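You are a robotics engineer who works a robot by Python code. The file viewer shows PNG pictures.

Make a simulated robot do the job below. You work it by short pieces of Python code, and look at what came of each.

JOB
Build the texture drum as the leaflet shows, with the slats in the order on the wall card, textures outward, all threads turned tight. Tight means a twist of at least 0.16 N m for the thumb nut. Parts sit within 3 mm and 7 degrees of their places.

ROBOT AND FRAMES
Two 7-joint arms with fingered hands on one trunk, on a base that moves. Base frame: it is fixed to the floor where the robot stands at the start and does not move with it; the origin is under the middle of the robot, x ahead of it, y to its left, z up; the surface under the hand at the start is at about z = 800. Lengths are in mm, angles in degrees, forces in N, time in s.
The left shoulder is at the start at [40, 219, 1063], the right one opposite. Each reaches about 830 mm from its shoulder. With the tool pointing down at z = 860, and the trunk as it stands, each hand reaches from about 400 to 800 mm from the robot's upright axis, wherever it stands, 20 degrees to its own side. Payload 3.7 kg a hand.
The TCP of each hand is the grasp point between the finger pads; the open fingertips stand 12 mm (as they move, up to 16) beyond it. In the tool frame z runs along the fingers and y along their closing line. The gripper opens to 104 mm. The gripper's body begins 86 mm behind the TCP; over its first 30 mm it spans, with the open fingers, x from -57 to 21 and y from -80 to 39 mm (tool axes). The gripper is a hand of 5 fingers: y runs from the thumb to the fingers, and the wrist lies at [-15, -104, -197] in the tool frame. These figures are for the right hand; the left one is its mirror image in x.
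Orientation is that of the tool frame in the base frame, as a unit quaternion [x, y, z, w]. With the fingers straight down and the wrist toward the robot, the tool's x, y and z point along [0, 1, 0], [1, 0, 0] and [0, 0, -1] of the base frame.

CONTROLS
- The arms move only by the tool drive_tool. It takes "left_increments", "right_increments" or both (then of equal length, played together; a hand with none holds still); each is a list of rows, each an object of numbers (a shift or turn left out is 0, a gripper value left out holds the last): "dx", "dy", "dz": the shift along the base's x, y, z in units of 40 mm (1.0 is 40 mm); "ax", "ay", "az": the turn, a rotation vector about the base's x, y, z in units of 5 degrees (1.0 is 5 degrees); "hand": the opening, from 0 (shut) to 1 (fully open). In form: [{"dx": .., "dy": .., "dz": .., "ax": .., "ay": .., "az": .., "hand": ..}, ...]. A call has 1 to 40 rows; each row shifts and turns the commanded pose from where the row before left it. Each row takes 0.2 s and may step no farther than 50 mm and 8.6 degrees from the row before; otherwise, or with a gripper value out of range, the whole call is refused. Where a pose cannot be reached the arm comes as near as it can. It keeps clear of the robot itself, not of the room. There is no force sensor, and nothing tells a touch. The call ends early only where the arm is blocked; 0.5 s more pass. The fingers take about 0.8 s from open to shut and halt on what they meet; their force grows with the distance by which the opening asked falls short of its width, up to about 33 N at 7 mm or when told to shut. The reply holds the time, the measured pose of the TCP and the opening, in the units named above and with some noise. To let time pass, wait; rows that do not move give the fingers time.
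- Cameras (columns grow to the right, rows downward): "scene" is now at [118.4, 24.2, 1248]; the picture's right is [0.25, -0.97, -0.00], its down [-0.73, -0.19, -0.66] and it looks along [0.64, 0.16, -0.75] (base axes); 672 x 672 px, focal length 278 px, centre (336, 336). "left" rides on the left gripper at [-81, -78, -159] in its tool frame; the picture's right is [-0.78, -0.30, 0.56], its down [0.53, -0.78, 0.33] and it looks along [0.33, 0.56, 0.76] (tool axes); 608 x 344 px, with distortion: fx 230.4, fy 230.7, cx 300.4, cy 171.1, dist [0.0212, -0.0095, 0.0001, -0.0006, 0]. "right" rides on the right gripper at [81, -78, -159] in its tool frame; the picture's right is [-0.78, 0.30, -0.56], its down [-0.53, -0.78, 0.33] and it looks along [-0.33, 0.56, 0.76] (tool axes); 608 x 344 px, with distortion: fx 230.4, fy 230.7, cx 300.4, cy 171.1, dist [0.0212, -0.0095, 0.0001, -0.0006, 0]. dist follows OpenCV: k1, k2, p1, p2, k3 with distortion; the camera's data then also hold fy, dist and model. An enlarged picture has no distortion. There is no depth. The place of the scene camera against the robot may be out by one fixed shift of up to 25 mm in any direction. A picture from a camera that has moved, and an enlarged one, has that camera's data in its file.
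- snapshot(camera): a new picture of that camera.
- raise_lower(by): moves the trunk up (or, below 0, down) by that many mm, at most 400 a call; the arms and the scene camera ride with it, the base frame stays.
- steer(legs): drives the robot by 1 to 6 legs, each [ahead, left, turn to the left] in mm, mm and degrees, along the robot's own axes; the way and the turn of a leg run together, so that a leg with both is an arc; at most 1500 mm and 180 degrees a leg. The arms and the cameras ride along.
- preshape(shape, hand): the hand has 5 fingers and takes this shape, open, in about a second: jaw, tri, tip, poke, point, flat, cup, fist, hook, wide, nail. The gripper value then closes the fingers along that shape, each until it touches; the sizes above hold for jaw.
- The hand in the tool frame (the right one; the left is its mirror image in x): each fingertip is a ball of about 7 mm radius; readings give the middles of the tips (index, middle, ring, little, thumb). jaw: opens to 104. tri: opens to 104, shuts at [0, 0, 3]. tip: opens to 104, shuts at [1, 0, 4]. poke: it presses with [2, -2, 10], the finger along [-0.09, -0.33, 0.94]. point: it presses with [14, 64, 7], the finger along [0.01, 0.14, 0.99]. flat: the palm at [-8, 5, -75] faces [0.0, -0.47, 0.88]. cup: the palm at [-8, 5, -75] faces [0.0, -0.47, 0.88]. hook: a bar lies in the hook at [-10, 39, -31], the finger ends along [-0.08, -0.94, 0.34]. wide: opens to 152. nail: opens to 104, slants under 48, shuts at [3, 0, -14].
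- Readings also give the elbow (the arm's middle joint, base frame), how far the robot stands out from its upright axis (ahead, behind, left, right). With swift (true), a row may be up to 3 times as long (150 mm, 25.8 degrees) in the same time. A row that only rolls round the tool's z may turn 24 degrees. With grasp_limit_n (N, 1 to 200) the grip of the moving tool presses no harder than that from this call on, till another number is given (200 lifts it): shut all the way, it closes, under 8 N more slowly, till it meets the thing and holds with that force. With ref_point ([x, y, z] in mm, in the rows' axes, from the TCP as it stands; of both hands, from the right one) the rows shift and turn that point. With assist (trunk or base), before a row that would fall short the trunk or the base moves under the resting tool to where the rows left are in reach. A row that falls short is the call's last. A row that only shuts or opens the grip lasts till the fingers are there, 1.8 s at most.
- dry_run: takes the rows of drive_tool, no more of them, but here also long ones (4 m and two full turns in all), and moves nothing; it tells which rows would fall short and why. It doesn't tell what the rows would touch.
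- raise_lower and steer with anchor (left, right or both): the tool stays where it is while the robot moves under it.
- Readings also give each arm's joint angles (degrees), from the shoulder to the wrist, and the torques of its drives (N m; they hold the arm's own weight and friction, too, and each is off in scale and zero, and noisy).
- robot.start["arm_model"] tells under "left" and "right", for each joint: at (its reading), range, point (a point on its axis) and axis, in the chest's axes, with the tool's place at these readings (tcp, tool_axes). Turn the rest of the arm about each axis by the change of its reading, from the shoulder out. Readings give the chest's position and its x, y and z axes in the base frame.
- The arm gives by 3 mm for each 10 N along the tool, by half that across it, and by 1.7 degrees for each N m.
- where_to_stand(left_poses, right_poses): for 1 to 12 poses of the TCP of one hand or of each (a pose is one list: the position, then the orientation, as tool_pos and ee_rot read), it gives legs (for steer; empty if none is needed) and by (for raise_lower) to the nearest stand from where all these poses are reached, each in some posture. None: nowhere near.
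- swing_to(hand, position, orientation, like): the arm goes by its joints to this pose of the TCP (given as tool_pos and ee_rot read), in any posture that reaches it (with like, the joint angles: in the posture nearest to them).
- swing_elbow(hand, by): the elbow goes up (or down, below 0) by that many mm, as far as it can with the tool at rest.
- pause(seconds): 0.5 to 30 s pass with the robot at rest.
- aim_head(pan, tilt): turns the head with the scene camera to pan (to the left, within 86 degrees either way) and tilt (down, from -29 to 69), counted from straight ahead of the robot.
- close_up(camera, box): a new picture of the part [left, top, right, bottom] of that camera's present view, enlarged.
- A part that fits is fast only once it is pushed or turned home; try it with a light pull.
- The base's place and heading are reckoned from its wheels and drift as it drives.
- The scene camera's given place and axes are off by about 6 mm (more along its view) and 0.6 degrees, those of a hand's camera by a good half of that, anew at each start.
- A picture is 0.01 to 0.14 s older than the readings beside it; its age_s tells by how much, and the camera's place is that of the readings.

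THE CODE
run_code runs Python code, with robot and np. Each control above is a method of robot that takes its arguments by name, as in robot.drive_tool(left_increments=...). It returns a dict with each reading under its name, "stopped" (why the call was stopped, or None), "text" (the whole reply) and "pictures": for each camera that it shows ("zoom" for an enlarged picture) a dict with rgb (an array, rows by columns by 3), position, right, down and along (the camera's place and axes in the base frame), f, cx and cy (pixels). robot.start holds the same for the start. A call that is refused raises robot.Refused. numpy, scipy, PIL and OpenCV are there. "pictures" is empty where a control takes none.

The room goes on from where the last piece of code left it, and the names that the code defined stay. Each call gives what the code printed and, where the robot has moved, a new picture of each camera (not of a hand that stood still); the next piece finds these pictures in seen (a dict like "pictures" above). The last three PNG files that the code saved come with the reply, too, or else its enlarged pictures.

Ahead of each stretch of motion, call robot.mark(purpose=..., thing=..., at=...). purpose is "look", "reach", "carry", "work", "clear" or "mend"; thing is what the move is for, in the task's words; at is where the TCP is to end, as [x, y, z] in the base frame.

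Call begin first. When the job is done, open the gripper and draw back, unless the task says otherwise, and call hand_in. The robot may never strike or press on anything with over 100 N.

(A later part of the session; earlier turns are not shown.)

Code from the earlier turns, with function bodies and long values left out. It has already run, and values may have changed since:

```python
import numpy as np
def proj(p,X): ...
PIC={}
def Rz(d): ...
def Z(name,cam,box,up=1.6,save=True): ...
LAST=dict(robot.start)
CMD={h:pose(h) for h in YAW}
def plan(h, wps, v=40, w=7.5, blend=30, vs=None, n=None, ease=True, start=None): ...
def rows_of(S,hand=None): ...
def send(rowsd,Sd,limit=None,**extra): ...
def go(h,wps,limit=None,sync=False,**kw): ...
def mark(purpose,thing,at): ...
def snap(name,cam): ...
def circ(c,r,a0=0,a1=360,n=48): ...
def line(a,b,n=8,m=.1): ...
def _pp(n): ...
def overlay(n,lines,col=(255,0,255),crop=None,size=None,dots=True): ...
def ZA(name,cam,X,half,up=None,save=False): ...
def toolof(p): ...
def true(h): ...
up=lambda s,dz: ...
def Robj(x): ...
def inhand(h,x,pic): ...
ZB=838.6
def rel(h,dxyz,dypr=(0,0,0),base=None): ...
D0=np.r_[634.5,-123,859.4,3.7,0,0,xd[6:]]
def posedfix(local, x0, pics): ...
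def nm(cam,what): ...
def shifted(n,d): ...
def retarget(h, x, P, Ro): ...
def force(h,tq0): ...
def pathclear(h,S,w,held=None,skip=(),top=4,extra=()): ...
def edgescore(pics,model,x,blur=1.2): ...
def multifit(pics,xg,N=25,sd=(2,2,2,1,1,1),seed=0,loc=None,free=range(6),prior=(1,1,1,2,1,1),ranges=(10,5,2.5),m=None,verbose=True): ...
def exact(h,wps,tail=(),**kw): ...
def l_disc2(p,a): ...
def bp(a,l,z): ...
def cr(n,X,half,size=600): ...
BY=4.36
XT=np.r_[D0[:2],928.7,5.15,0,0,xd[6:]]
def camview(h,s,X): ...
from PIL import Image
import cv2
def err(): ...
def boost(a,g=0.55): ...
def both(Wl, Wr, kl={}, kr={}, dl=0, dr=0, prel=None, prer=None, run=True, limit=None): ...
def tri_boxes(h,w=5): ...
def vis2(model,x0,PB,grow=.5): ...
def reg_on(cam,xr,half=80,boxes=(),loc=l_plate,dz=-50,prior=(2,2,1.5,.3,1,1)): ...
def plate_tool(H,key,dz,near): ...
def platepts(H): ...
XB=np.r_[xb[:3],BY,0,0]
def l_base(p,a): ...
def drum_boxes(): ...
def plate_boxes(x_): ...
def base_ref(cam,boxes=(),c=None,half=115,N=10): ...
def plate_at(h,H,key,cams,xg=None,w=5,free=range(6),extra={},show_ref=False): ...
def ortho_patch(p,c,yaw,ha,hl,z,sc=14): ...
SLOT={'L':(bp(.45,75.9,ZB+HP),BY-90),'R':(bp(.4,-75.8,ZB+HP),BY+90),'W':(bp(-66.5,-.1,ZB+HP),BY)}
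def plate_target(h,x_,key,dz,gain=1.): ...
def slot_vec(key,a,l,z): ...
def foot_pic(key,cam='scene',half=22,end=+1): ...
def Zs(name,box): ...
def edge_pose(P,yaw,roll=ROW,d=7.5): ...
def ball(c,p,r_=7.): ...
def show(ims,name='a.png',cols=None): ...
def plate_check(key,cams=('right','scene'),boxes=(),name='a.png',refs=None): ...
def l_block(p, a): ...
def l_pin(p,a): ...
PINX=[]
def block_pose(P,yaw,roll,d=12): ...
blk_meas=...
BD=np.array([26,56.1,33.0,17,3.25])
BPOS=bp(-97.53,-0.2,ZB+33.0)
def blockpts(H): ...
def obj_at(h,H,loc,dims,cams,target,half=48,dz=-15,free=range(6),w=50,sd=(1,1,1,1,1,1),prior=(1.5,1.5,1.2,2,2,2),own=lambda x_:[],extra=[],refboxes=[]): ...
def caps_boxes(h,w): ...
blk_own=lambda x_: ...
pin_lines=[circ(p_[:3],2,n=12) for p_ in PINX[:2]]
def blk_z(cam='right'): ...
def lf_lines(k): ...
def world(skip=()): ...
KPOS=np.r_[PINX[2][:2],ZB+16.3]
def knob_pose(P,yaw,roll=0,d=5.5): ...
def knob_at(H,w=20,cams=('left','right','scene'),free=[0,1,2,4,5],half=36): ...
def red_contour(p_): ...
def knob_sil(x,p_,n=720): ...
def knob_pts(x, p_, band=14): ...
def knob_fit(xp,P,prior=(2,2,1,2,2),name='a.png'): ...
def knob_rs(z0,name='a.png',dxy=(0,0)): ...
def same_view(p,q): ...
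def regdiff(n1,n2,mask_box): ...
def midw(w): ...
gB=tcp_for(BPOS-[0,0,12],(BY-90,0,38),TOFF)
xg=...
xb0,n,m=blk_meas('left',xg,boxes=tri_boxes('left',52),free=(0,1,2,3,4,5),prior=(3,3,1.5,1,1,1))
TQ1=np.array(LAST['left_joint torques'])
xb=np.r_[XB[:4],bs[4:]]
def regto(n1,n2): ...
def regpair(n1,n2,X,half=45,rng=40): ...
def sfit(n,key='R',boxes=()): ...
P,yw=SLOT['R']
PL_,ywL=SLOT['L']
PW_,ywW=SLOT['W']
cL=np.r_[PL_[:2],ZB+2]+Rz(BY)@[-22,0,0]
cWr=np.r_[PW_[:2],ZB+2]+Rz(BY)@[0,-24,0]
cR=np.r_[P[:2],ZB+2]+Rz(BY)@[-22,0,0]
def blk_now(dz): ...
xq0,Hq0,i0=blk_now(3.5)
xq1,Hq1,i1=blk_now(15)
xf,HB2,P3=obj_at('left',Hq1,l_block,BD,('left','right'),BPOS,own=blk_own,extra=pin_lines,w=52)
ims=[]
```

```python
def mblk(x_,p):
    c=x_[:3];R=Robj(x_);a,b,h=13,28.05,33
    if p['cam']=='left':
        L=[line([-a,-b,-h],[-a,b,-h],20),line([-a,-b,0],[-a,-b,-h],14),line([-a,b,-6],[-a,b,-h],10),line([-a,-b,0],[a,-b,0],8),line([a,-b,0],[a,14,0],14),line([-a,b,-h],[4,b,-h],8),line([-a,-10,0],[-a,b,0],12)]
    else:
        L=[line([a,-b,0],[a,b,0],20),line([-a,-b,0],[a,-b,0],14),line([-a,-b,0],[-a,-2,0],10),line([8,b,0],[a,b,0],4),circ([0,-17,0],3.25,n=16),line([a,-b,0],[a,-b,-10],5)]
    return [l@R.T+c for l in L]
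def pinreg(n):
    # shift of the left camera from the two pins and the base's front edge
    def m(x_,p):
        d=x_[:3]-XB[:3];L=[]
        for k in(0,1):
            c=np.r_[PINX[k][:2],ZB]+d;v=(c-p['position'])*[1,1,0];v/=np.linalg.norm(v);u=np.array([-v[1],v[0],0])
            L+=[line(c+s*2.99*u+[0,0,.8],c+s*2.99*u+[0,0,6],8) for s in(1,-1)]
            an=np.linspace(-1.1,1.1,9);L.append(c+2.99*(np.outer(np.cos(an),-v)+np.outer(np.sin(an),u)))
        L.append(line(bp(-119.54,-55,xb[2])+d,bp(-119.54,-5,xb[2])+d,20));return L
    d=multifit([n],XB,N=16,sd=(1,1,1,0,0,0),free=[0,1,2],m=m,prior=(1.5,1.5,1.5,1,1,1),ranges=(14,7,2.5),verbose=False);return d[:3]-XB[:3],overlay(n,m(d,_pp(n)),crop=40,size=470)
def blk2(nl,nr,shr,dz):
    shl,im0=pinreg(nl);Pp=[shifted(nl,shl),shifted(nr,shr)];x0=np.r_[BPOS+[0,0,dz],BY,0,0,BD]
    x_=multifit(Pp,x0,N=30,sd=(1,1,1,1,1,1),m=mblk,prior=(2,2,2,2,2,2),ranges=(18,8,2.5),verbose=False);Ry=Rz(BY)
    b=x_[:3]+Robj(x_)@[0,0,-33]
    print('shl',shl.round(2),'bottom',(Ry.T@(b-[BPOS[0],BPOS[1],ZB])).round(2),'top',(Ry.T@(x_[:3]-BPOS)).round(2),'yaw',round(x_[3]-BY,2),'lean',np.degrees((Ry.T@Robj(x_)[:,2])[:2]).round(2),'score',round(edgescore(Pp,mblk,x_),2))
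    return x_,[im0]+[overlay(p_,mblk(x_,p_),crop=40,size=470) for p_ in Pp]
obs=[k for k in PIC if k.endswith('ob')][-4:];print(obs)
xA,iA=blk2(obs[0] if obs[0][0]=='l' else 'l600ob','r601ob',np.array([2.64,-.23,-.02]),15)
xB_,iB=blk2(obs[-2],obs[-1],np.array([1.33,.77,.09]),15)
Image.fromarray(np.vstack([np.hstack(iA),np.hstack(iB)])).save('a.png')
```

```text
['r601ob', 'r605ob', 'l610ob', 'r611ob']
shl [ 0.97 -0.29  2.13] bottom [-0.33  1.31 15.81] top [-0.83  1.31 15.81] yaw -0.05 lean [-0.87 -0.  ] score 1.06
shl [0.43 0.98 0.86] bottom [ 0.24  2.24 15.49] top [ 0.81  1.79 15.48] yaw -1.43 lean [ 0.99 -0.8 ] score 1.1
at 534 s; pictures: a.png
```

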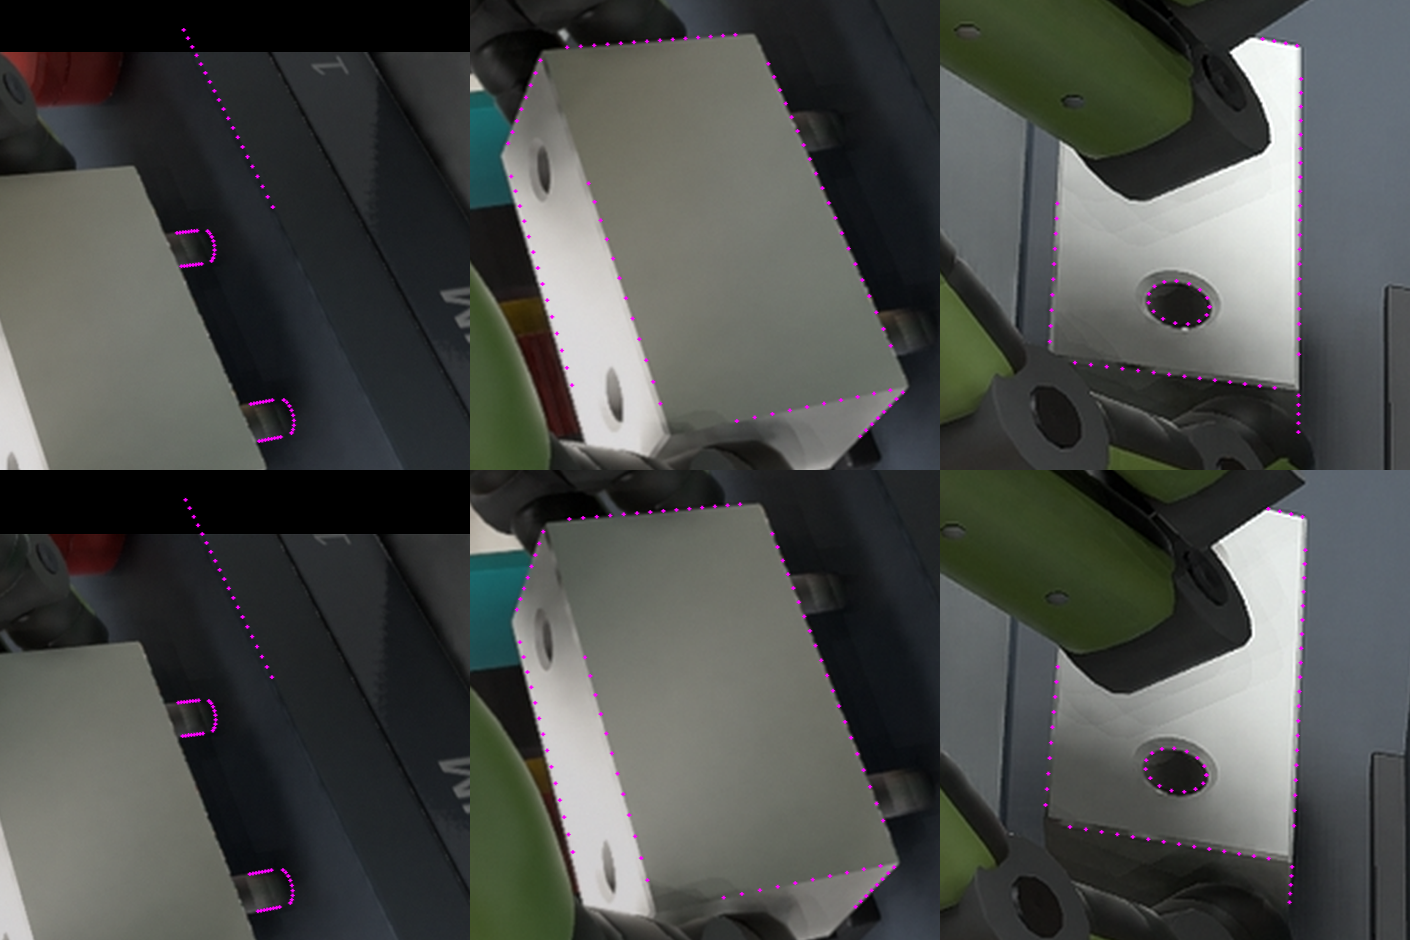

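```python
tgB=retarget('left',xB_,BPOS+Rz(BY)@[0,0.3,12],Rz(BY));print(tgB.round(2),CMD['left'].round(2))
seatB=up(tgB,-12)
mark('mend','white block',seatB)
r=go('left',[tgB,up(seatB,2.5)],v=2.2,w=1,blend=.3)
print('F',force('left',TQ1).round(1),LAST['left_fingertips'])
def blk_both(dz):
    t,R=toolof(snap('tmp','left'));B=tri_boxes('left',52)+[(t+R@[15,-30,-115],[85,110,100],R)]
    shr=base_ref('right',B+blk_own(xg))[0][:3]-XB[:3];nr=nm('right','ob');ZA(nr,'right',BPOS+shr-[0,0,15],45)
    p_=shifted(nr,shr);x0=np.r_[BPOS+[0,0,dz],BY,0,0,BD]
    xq,Hq,iq=blk_now(dz)
    return nr,xq,Hq,iq
nr2,xq2,Hq2,i2=blk_both(2)
show([i2,cr(nr2,BPOS-[0,0,10],45,600)],'a.png')
```

```text
[ 536.36 -127.43  869.06  -84.21    0.8    39.  ] [ 536.78 -125.68  872.56  -85.64    0.     38.  ]
left true [ 534.41 -130.55  859.48  -84.23    0.46   38.71] err [-1.95 -3.12 -0.08 -0.02 -0.33 -0.28] w 47.6 q [  68.   14. -102.  108.   17.  -49.   13.] elb [ 386.  251. 1078.] t 535.6
F [ 1.9 -0.3  0.1] [[-8.9, 29.9, 4.4], [7.9, 30.6, 4.6], [24.3, -4.8, -65.9], [37.9, -5.0, -71.2], [4.9, -34.8, 3.3]]
right off [ 1.42  0.9  -0.07] yaw 0.01 score 1.16
left block [ 536.59 -126.97  875.4     4.42    0.24   -1.34] d [ 0.44 -1.21 -2.54  0.06] score 1.02
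   in hand [ 11.94  -3.21 -10.87] vs seated [ 0.44 -1.21 -0.54 -0.17  0.41 -0.04]
at 536 s; pictures: scene, left, a.png
```

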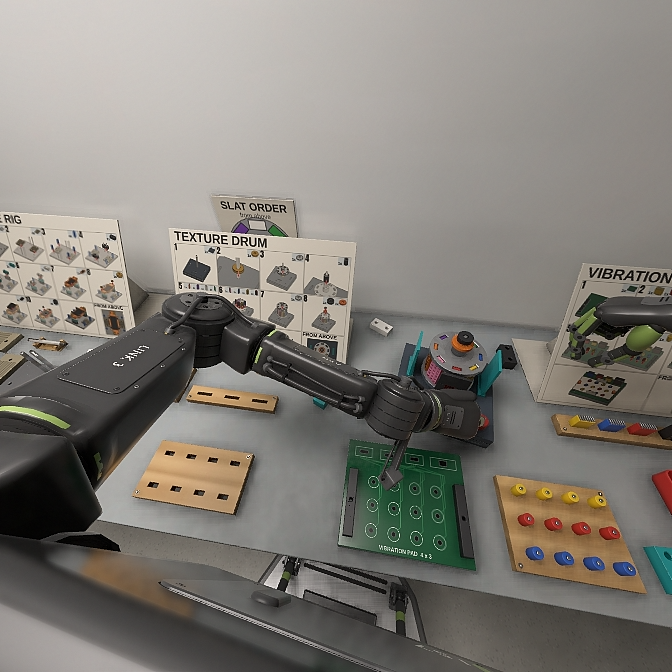

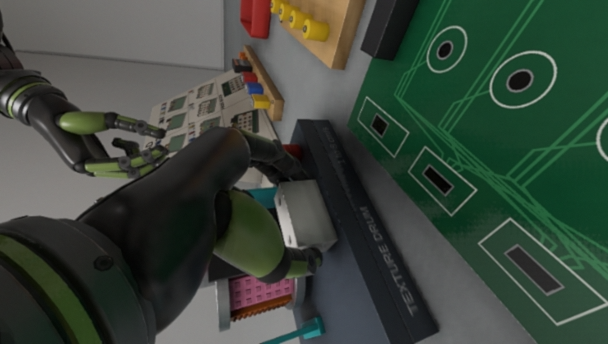

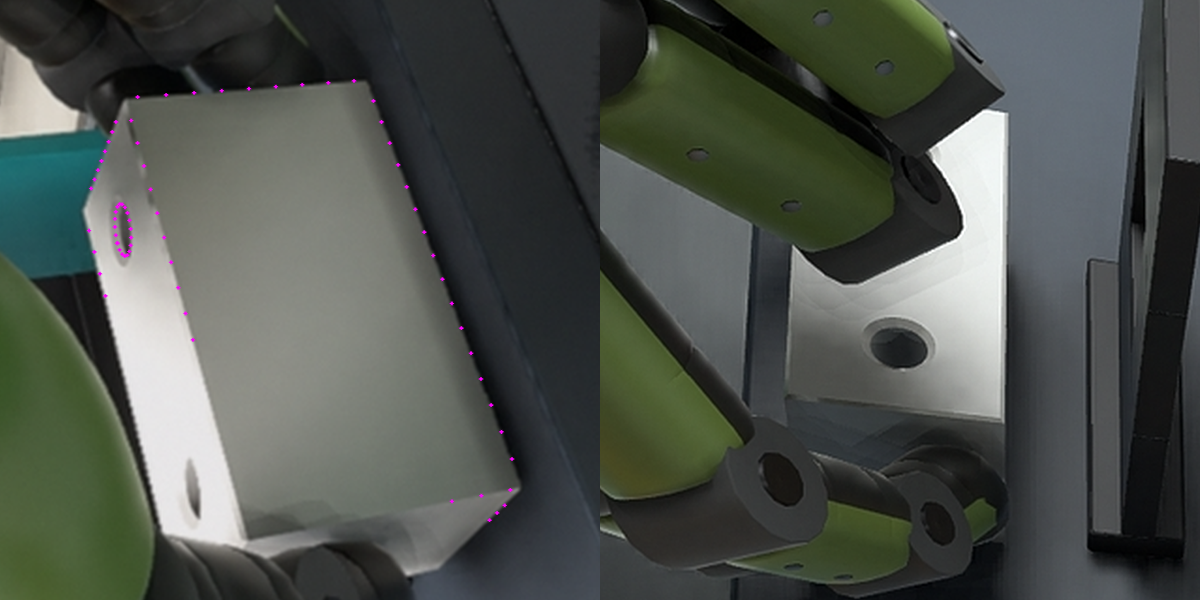

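```python
TQ2=np.array(LAST['left_joint torques'])
mark('work','white block',seatB)
r=go('left',[up(seatB,-3)],v=2.5)
print('F',force('left',TQ2).round(1));ZA('c0','right',BPOS-[0,0,15],45)
r=go('left',[up(seatB,-11.5)],v=2.5,limit=27,hand=0.)
print('F',force('left',TQ2).round(1),LAST['left_fingertips'])
ZA('c1','right',BPOS-[0,0,15],45)
xq3,Hq3,i3=blk_now(-2)
r=go('left',[up(seatB,-3.5)],v=3)
print('F',force('left',TQ2).round(1),LAST['left_fingertips'])
ZA('c2','right',BPOS-[0,0,15],45)
xq4,Hq4,i4=blk_now(-2)
def strip(names,name='a.png'):
    ims=[];c=proj(PIC['b0'],BPOS+Rz(BY)@[10,-28,-14]).astype(int);c2=proj(PIC['b0'],BPOS+Rz(BY)@[13,28,0]).astype(int)
    for n_ in names:
        b,info=regto('b0',n_)
        im=boost(b[c[1]-190:c[1]+190,c[0]-130:c[0]+140],.7).copy();im2=boost(b[c2[1]-60:c2[1]+60,c2[0]-135:c2[0]+135],.7).copy()
        for y in(100,125,150,275):im[y,::4]=(255,0,255)
        im[::4,150]=(255,0,255);im2[60,::4]=(255,0,255);im2[::4,135]=(255,0,255);cv2.putText(im,n_,(5,20),0,.7,(255,255,0),2);ims.append(np.vstack([im2,im]))
    Image.fromarray(np.hstack(ims)).save(name)
strip(['r526ob',nr2,'c0','c1','c2']);show([i3,i4],'b.png')
```

```text
left true [ 534.31 -130.72  857.71  -84.43    0.82   39.  ] err [-2.05 -3.3   3.65 -0.22  0.02  0.01] w 47.9 q [  67.   14. -102.  107.   16.  -48.   13.] elb [ 386.  254. 1073.] t 536.9
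F [-0.3 -1.1  5.1]
left true [ 533.93 -130.3   856.59  -84.16    1.25   39.39] err [-2.43 -2.87 11.03  0.05  0.45  0.39] w 43.8 q [  66.   14. -102.  107.   15.  -48.   13.] elb [ 383.  257. 1074.] t 537.9
F [-3.6  3.3 17.8] [[-8.0, 27.9, 3.7], [9.5, 28.8, 2.9], [24.3, -4.8, -65.9], [37.9, -5.0, -71.2], [8.2, -36.5, 2.1]]
left block [ 537.28 -125.59  875.13    3.22   -0.09   -0.77] d [ 1.13  0.17  1.19 -1.14] score 0.99
   in hand [ 14.76  -3.94 -11.98] vs seated [ 1.13  0.17 -0.81 -1.37  0.07  0.53]
left true [ 533.48 -130.25  856.88  -84.29    0.69   39.02] err [-2.89 -2.82  3.32 -0.08 -0.11  0.03] w 43.2 q [  67.   14. -102.  107.   16.  -48.   12.] elb [ 385.  255. 1074.] t 538.7
F [-0.1 -0.9  3.7] [[-9.2, 28.7, 3.7], [7.4, 28.5, 3.4], [24.3, -4.8, -65.9], [37.9, -5.0, -71.2], [6.0, -36.9, 2.9]]
left block [ 536.02 -125.84  874.27    3.64    0.22   -0.77] d [-0.13 -0.08  0.33 -0.72] score 1.0
   in hand [ 13.28  -3.93 -11.68] vs seated [-0.13 -0.08 -1.67 -0.95  0.38  0.54]
at 539 s; pictures: scene, left, a.png, b.png
```

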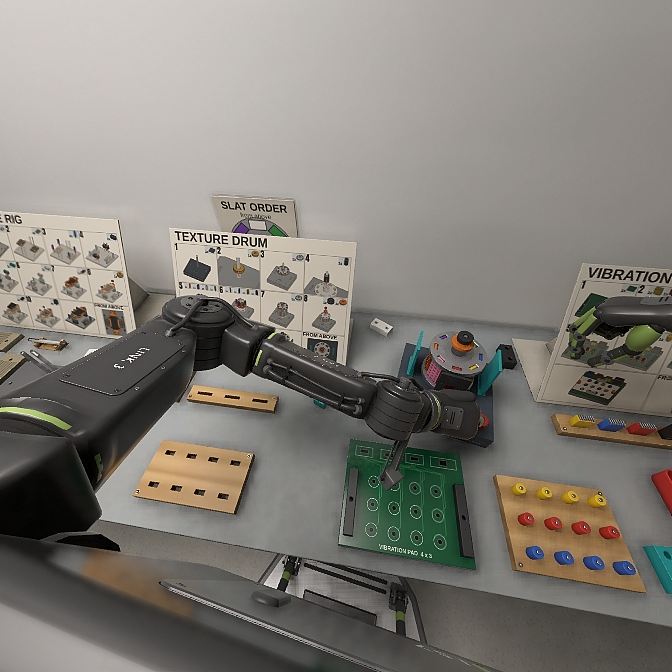

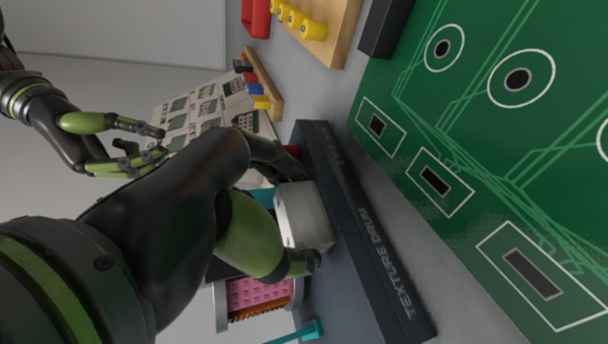

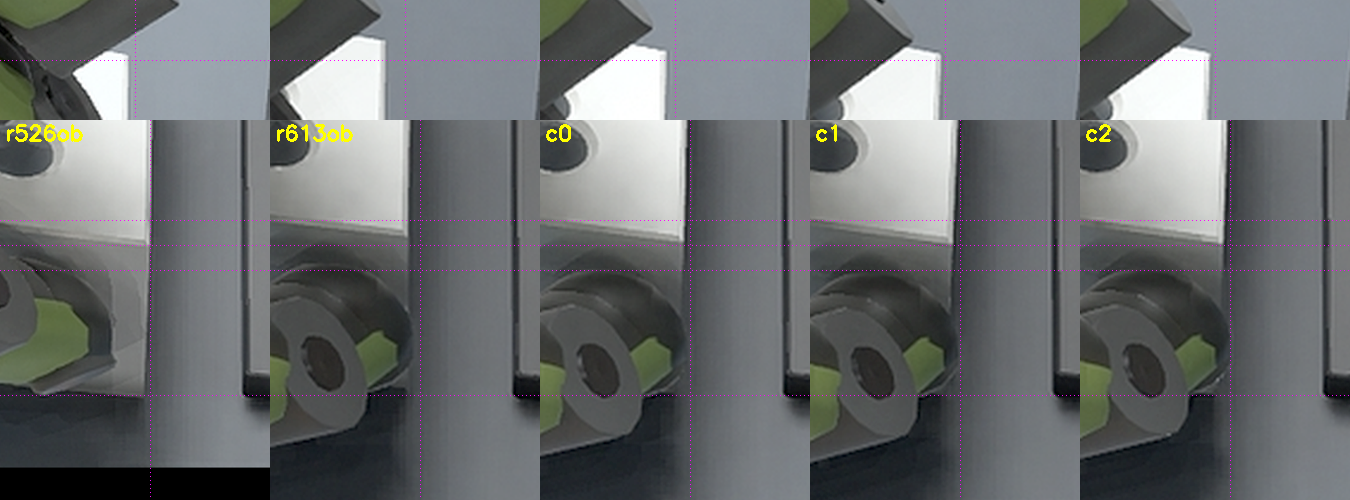

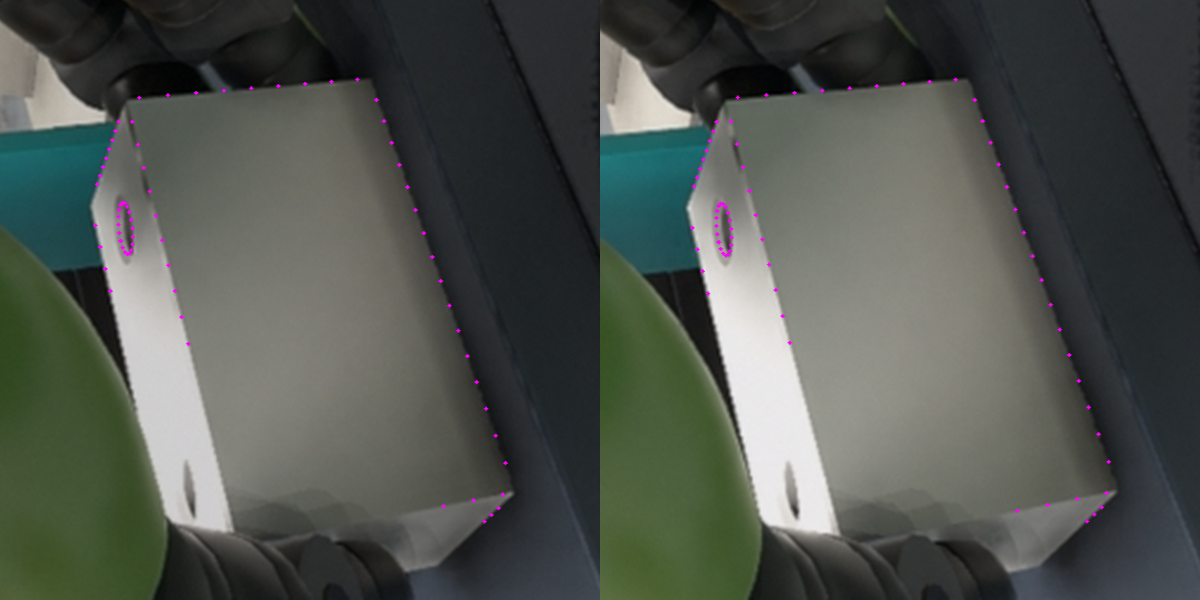

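```python
mark('work','white block',up(seatB,0.9))
r=go('left',[up(seatB,-1.5),up(seatB,0.9)],v=0.8,blend=.1,limit=12,hand=0.)
print('F',force('left',TQ2).round(1),LAST['left_fingertips'])
ZA('c3','right',BPOS-[0,0,15],45)
xq5,Hq5,i5=blk_now(-1)
strip(['r526ob',nr2,'c1','c2','c3']);show([boost(i4,.7),boost(i5,.7)],'b.png')
```

```text
left true [ 533.47 -129.24  858.33  -84.26    0.55   38.69] err [-2.89 -1.82  0.37 -0.05 -0.25 -0.31] w 47.5 q [  67.   14. -102.  108.   17.  -49.   12.] elb [ 383.  254. 1076.] t 540.2
F [ 1.  -2.4 -3.4] [[-8.6, 29.7, 3.8], [8.3, 29.4, 3.5], [24.3, -4.8, -65.9], [37.9, -5.0, -71.2], [5.3, -36.1, 3.1]]
left block [ 535.88 -125.19  874.7     4.65   -0.09   -0.02] d [-0.27  0.57 -0.25  0.29] score 1.01
   in hand [ 12.44  -3.63 -11.04] vs seated [-0.27  0.57 -1.25  0.05  0.08  1.28]
at 540 s; pictures: scene, left, a.png, b.png
```

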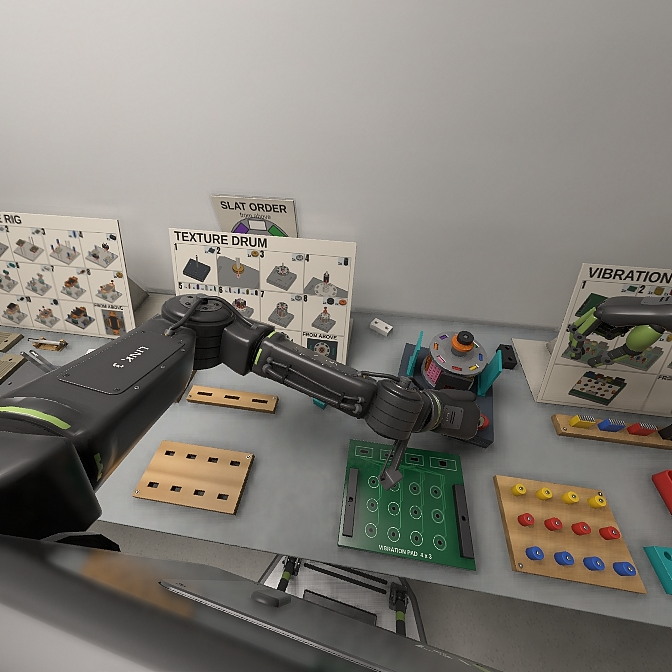

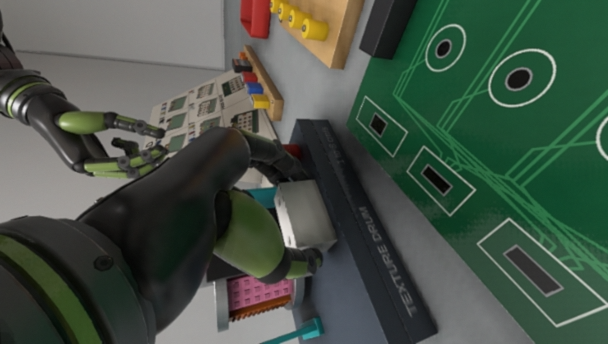

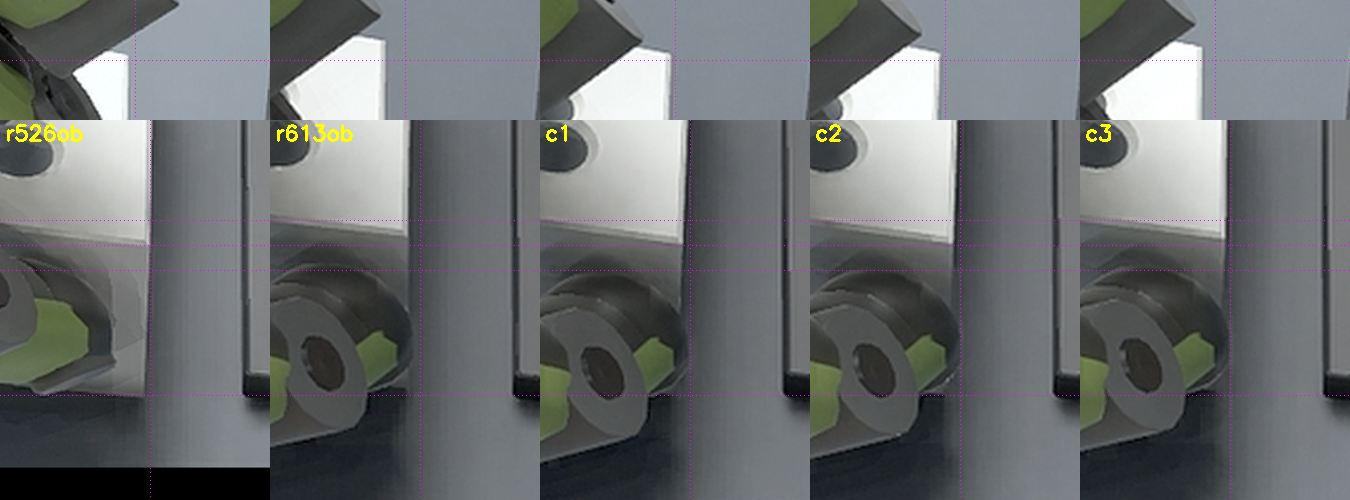

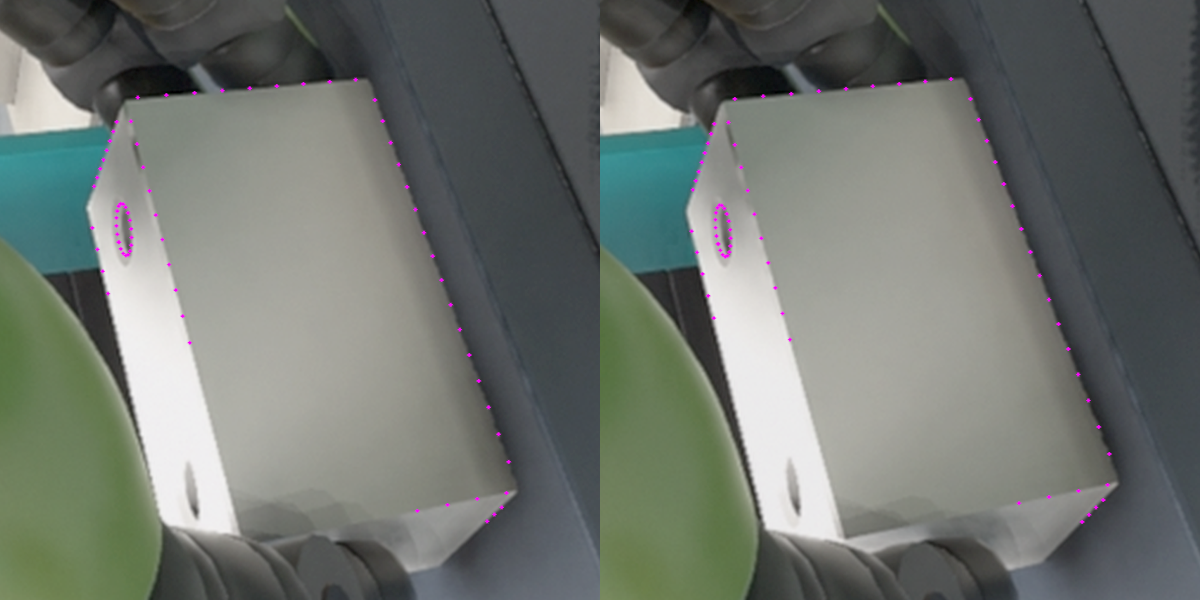

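```python
sB=up(seatB,-1.0);eL=true('left')-CMD['left'];eL[2]=0.3;print(eL.round(1))
Wl=[up(sB,16),sB+np.r_[Rz(BY)@[-10,2,44],0,0,0],np.r_[470,-40,960,-65,0,28],np.r_[430,170,985,-30,0,12]]
kl=dict(vs=[7,16,35,35],blend=[3,20,70],w=7,hand=1.0,hand_at=2.3)
S,seg=plan('left',Wl,start=sB,**{k:v for k,v in kl.items() if not k.startswith('hand')})
print(len(S),pathclear('left',(S+eL)[seg<=2.4],66,top=5,extra=midw(66),skip=('table',)),pathclear('left',(S+eL)[seg>=2.2],104,top=3,extra=midw(104),skip=('table',)))
for e_ in([560,-350,1020,55,0,5],[540,-360,1010,45,0,5],[520,-340,1010,35,0,5]):
    Wr=[np.array(e_,float)];kr=dict(v=20,w=5,hand=1.0,hand_at=0.3)
    ok,t,Sr=exact('right',Wr,**kr);print(e_,ok,t[:60],pathclear('right',Sr,104,top=3,extra=midw(104)),[camview('right',Wr[0],X) for X in(bp(0,0,975),bp(-100,-70,845),bp(0,76,933),bp(0,-76,933))])
c_=CMD['left'].copy();CMD['left']=sB.copy();print(exact('left',Wl,**kl)[:2]);CMD['left']=c_
print([camview('left',Wl[-1],X) for X in(bp(0,0,975),bp(-100,-70,845),bp(0,76,933),bp(0,-76,933))])
```

```text
[-2.9 -1.8  0.3 -0.  -0.2 -0.3]
17 [(2.2, 'base', 20, 0.0), (2.9, 'block', 3, 0.0), (5.3, 'knob', 22, 0.0), (9.7, 'green', 20, 0.0), (15.5, 'gW', 13, 0.0)] [(32.3, 'block', 20, 0.0), (32.8, 'gW', 19, 0.0), (51.0, 'top0', 19, 0.3)]
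[560, -350, 1020, 55, 0, 5] True every row is in reach [(71.7, 'gR', 20, 0.0), (80.0, 'leaflet2', 19, 0.0), (95.0, 'top4', 20, 0.0)] [array([291.,  59., 374.]), array([212., 145., 393.]), array([267.,  42., 450.]), array([292., 119., 359.])]
[540, -360, 1010, 45, 0, 5] True every row is in reach [(71.7, 'gR', 20, 0.0), (80.0, 'leaflet2', 19, 0.0), (95.0, 'top4', 20, 0.0)] [array([276.,  37., 375.]), array([207., 138., 386.]), array([246.,  22., 448.]), array([286., 101., 360.])]
[520, -340, 1010, 35, 0, 5] True every row is in reach [(71.7, 'gR', 20, 0.0), (80.0, 'leaflet2', 19, 0.0), (95.0, 'top4', 20, 0.0)] [array([264.,  37., 363.]), array([207., 149., 377.]), array([227.,  21., 430.]), array([282., 102., 356.])]
(False, 'left hand would fall short: row 13, 14, 15 (row 13: joint 4 at its end (1 is at the shoulder); short by 10.0 mm and 2.0 degrees; the last pose is in r')
[array([307., -55., 428.]), array([437., -53., 477.]), array([307.,  21., 406.]), array([346., -83., 492.])]
at 540 s; pictures: scene
```

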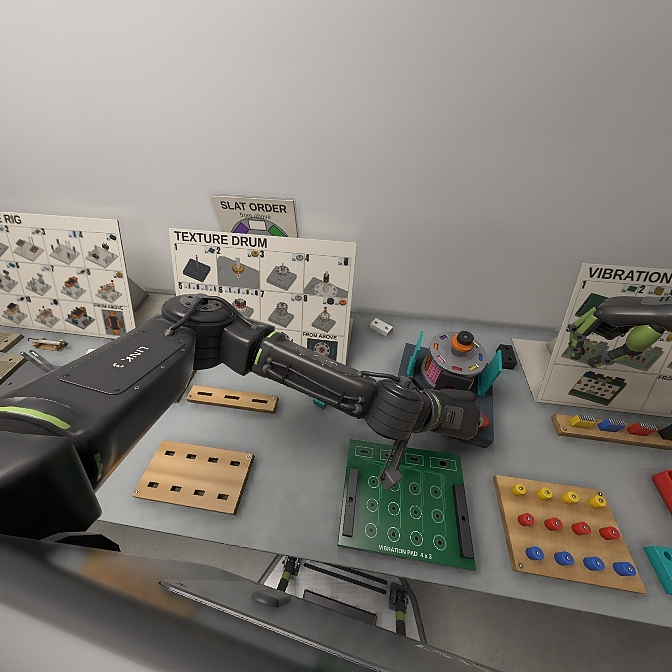

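```python
sB2=sB+[0,1.5,0.8,0,0,0]
Wl=[up(sB2,16),sB2+np.r_[Rz(BY)@[-10,2,44],0,0,0],np.r_[500,-30,935,-78,0,32],np.r_[505,100,950,-70,0,25]]
kl=dict(vs=[7,16,32,32],blend=[3,20,60],w=7,hand=1.0,hand_at=2.3)
S,seg=plan('left',Wl,start=sB2,**{k:v for k,v in kl.items() if not k.startswith('hand')})
pc1=pathclear('left',(S+eL)[seg<=2.4],67,top=5,extra=midw(67),skip=('table',));pc2=pathclear('left',(S+eL)[seg>=2.2],104,top=3,extra=midw(104),skip=('table',));print(pc1,pc2)
c_=CMD['left'].copy();CMD['left']=sB2.copy();ok,t,_=exact('left',Wl,**kl);CMD['left']=c_;print(ok,t)
print([camview('left',Wl[-1],X) for X in(bp(0,0,975),bp(-100,-70,845),bp(0,76,933),bp(0,-76,933))])
if ok and pc2[0][0]>15:
    mark('clear','white block',Wl[-1])
    S=np.array([CMD['left'],sB,sB,sB2,sB2]);rows=rows_of(S);rows[2]['hand']=0.65
    r=send({'left':rows},{'left':S});print(LAST['left_fingertips'])
    Wr=[np.array([560,-350,1020,55,0,5.])];kr=dict(v=14,w=5,hand=1.0,hand_at=0.3)
    r,SS=both(Wl,Wr,kl,kr,dr=4)
```

```text
[(3.0, 'base', 20, 0.0), (4.9, 'block', 3, 0.0), (6.2, 'knob', 22, 0.0), (10.5, 'green', 20, 0.0), (15.3, 'gW', 13, 0.0)] [(27.1, 'block', 20, 0.0), (28.5, 'gW', 19, 0.0), (44.1, 'top0', 19, 0.3)]
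True every row is in reach
[array([223.,  82., 388.]), array([322.,  30., 433.]), array([254., 130., 353.]), array([246.,  55., 453.])]
left true [ 534.75 -126.16  857.8   -84.19    0.59   38.76] err [-1.61 -0.24  0.94  0.03 -0.21 -0.23] w 68.9 q [  67.   15. -102.  108.   17.  -49.   12.] elb [ 384.  258. 1075.] t 541.5
[[-9.1, 42.1, 4.2], [8.6, 41.7, 3.5], [24.0, -6.3, -62.8], [36.7, -7.1, -68.0], [1.5, -42.8, 3.6]]
13 every row is in reach | left fingertips at the last pose, as now bent (base frame): [[512.0, 56.0, 944.0], [528.0, 62.0, 951.0], [499.0, 103.0, 1018.0], [506.0, 106.0, 1028.0], [492.0, 140.0, 949.0]]
left true [502.98  96.07 950.08 -69.87   0.11  24.94] err [-2.02 -3.93  0.08  0.13  0.11 -0.06] w 97.9 q [  86.   56. -100.  129.   55.  -43.   -0.] elb [ 267.  430. 1182.] t 545.2
right true [ 559.56 -347.58 1022.65   55.06    0.09    4.83] err [-0.44  2.42  2.65  0.06  0.09 -0.17] w 102.1 q [ 76.  88. -72. 111. 110. -62. -26.] elb [ 269. -589. 1195.] t 545.2
at 545 s; pictures: scene, right, left
```

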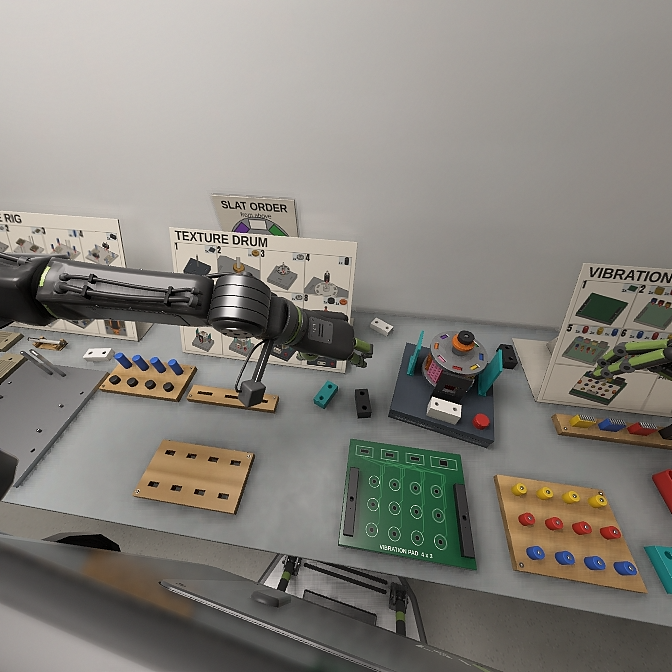

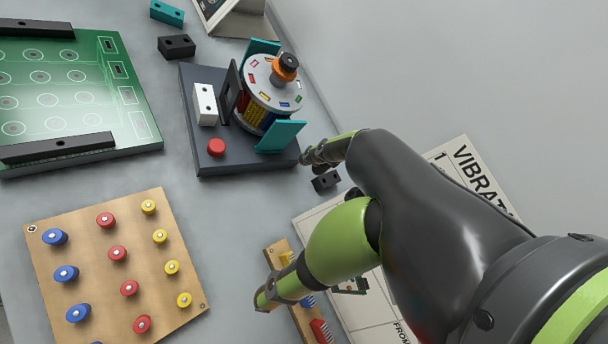

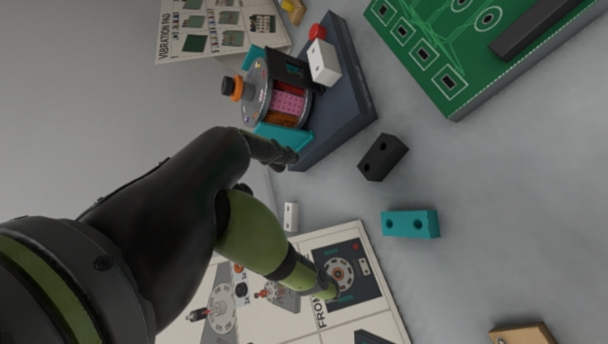

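```python
refs={c:base_ref(c,blk_own(xg),N=18)[0][:3]-XB[:3] for c in('right','scene')}
allim=[]
for key in('L','R','W'):
    x_,ims=plate_check(key,refs=refs,name=None);allim+=[cv2.resize(i,(310,310)) for i in ims]
Pp={}
for c in refs:
    n=nm(c,'ob');ZA(n,c,KPOS+refs[c]-[0,0,8],30);Pp[c]=shifted(n,refs[c])
xkf=knob_fit(np.r_[KPOS,0,0,0,12.65,16.3],Pp,prior=(1,1,3,1,1),name='k.png')
Pb=[]
for c in refs:
    n=nm(c,'ob');ZA(n,c,BPOS+refs[c]-[0,0,15],48);Pb.append(shifted(n,refs[c]))
m=posedfix(l_block,xg,Pb);xbf=multifit(Pb,xg,N=20,sd=(.8,.8,.8,1,.5,.5),m=m,prior=(1.5,1.5,1.5,2,1,1),ranges=(12,6,2.5),verbose=False)
print('block',(xbf[:3]-BPOS).round(2),'yaw',round(xbf[3]-BY,2),'tilt',xbf[4:6].round(2),round(edgescore(Pb,m,xbf),2))
Pt=[]
for c in refs:
    n=nm(c,'td');ZA(n,c,XT[:3]+refs[c],65);Pt.append(shifted(n,refs[c]))
m=posedfix(l_disc2,XT,Pt);m=vis2(m,XT,[(p_,drum_boxes()[8+4:]) for p_ in Pt])
xtf=multifit(Pt,XT,N=24,sd=(.6,.6,.5,2,.2,.2),m=m,prior=(1.5,1.5,1.5,4,1,1),ranges=(14,7,2.5),verbose=False)
print('top disc',(xtf[:3]-XT[:3]).round(2),'yaw vs base',round(xtf[3]-BY,2),'tilt',xtf[4:6].round(2),round(edgescore(Pt,m,xtf),2))
Image.fromarray(np.hstack(allim)).save('a.png')
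ZA('Sn_end','scene',np.r_[D0[:2],962],30)
show([overlay(Pt[0],m(xtf,Pt[0]),crop=30,size=470),overlay(Pt[1],m(xtf,Pt[1]),crop=30,size=470),boost(cr('Sn_final',np.r_[D0[:2],962],28,470),.7),boost(cr('Sn_end',np.r_[D0[:2],962],28,470),.7)],'b.png')
```

```text
right off [1.28 0.62 1.53] yaw 0.01 score 1.16
scene off [-0.16  0.36  0.66] yaw 0.03 score 1.08
L top (across,along,up) [ 0.3  -0.02  0.83] foot [0.14 0.3  0.83] yaw 0.03 lean [ 0.1  -0.19] score 1.2
R top (across,along,up) [-0.65  0.43  0.47] foot [-0.55  0.4   0.47] yaw -0.66 lean [-0.06  0.02] score 1.1
W top (across,along,up) [-0.07 -0.41  0.48] foot [-0.1  -0.44  0.48] yaw -0.36 lean [0.02 0.02] score 1.01
{'right': 120, 'scene': 120} rms 1.0 bottom-seat [ 0.1  -0.27  0.31] top [0.1  0.07 0.3 ] lean [0.01 1.19]
block [-0.3   0.37  0.2 ] yaw -0.36 tilt [0.15 0.03] 1.17
top disc [ 0.1  -0.11 -0.01] yaw vs base 0.49 tilt [ 0.08 -0.09] 1.12
at 564 s; pictures: k.png, a.png, b.png
```

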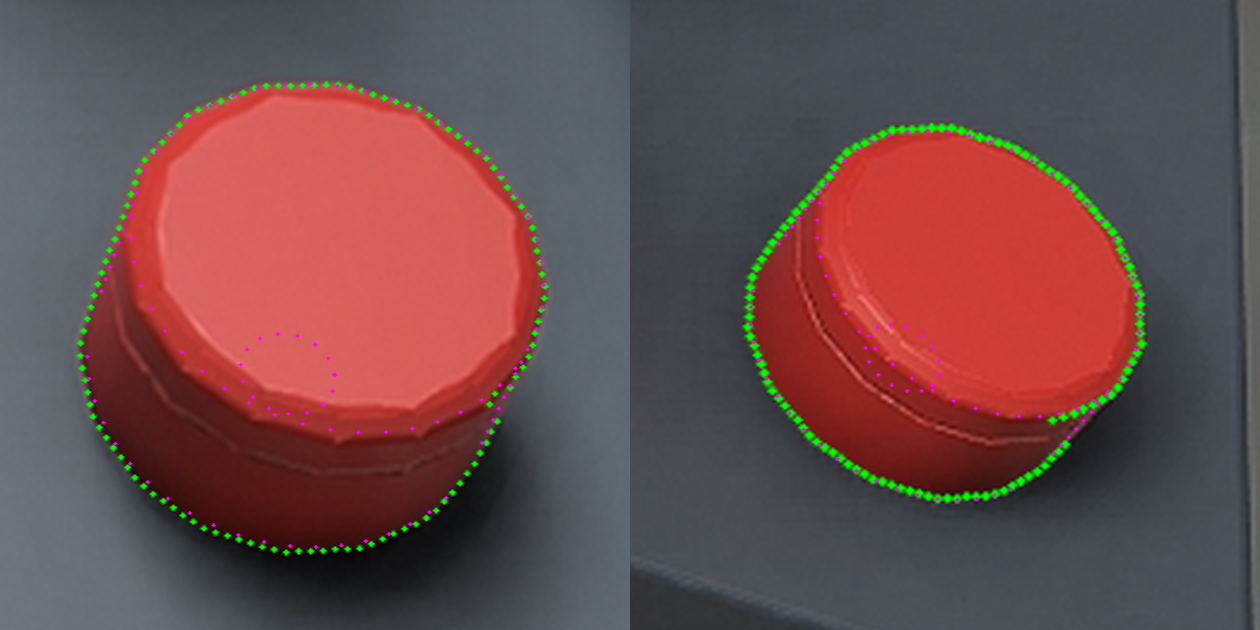

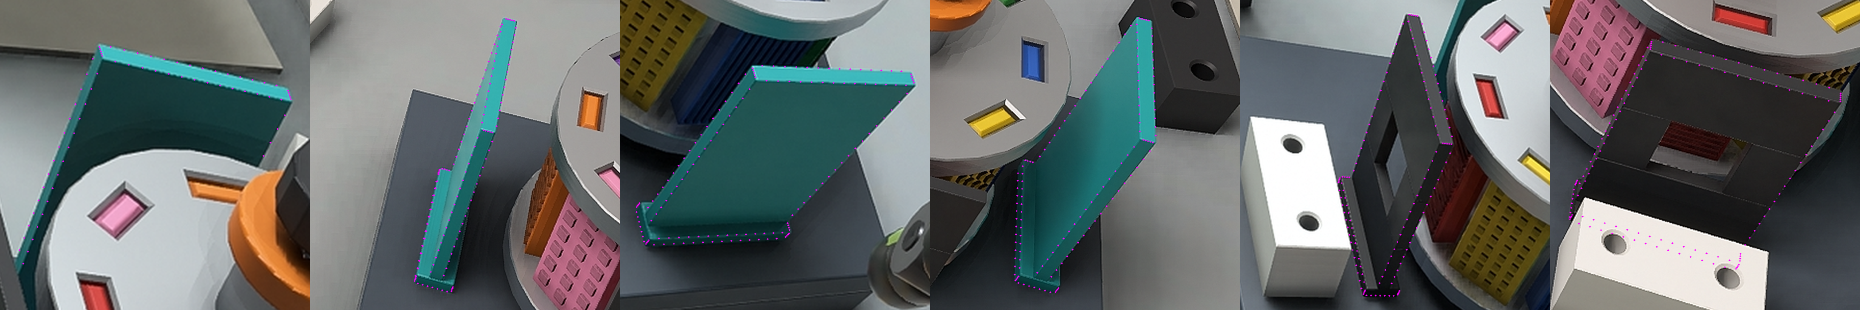

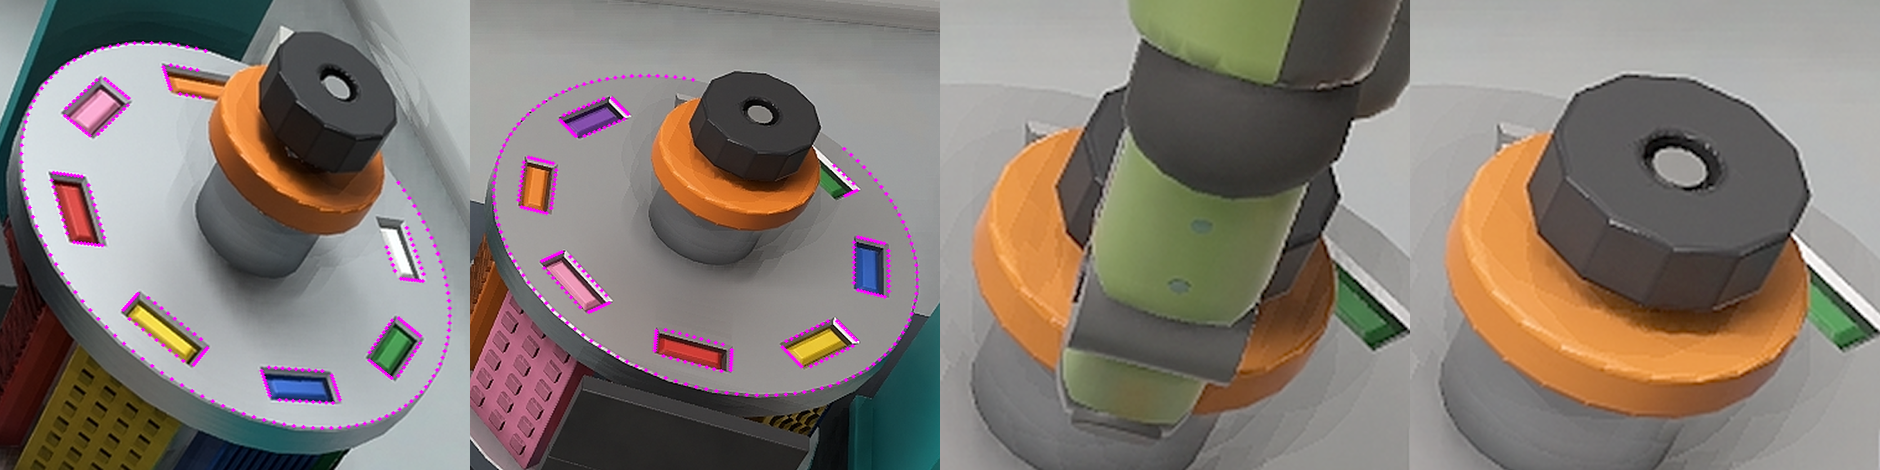

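```python
Z('cardE','scene',[195,180,315,260],up=1.6,save=False)
Z('finE','scene',[375,310,525,460],up=1.6,save=False)
ZA('finL','left',bp(-20,0,890),110)
def fitw(im,h=620): return cv2.resize(im,(int(im.shape[1]*h/im.shape[0]),h),interpolation=cv2.INTER_AREA)
Image.fromarray(np.hstack([fitw(PIC['finE']['rgb']),fitw(PIC['finL']['rgb'])])).save('a.png')
Image.fromarray(np.hstack([fitw(PIC['l2card']['rgb'],560),fitw(PIC['s0card']['rgb'],560)])).save('b.png')
Image.fromarray(PIC['lf_b']['rgb']).save('c.png')
```

```text
at 566 s; pictures: a.png, b.png, c.png
```

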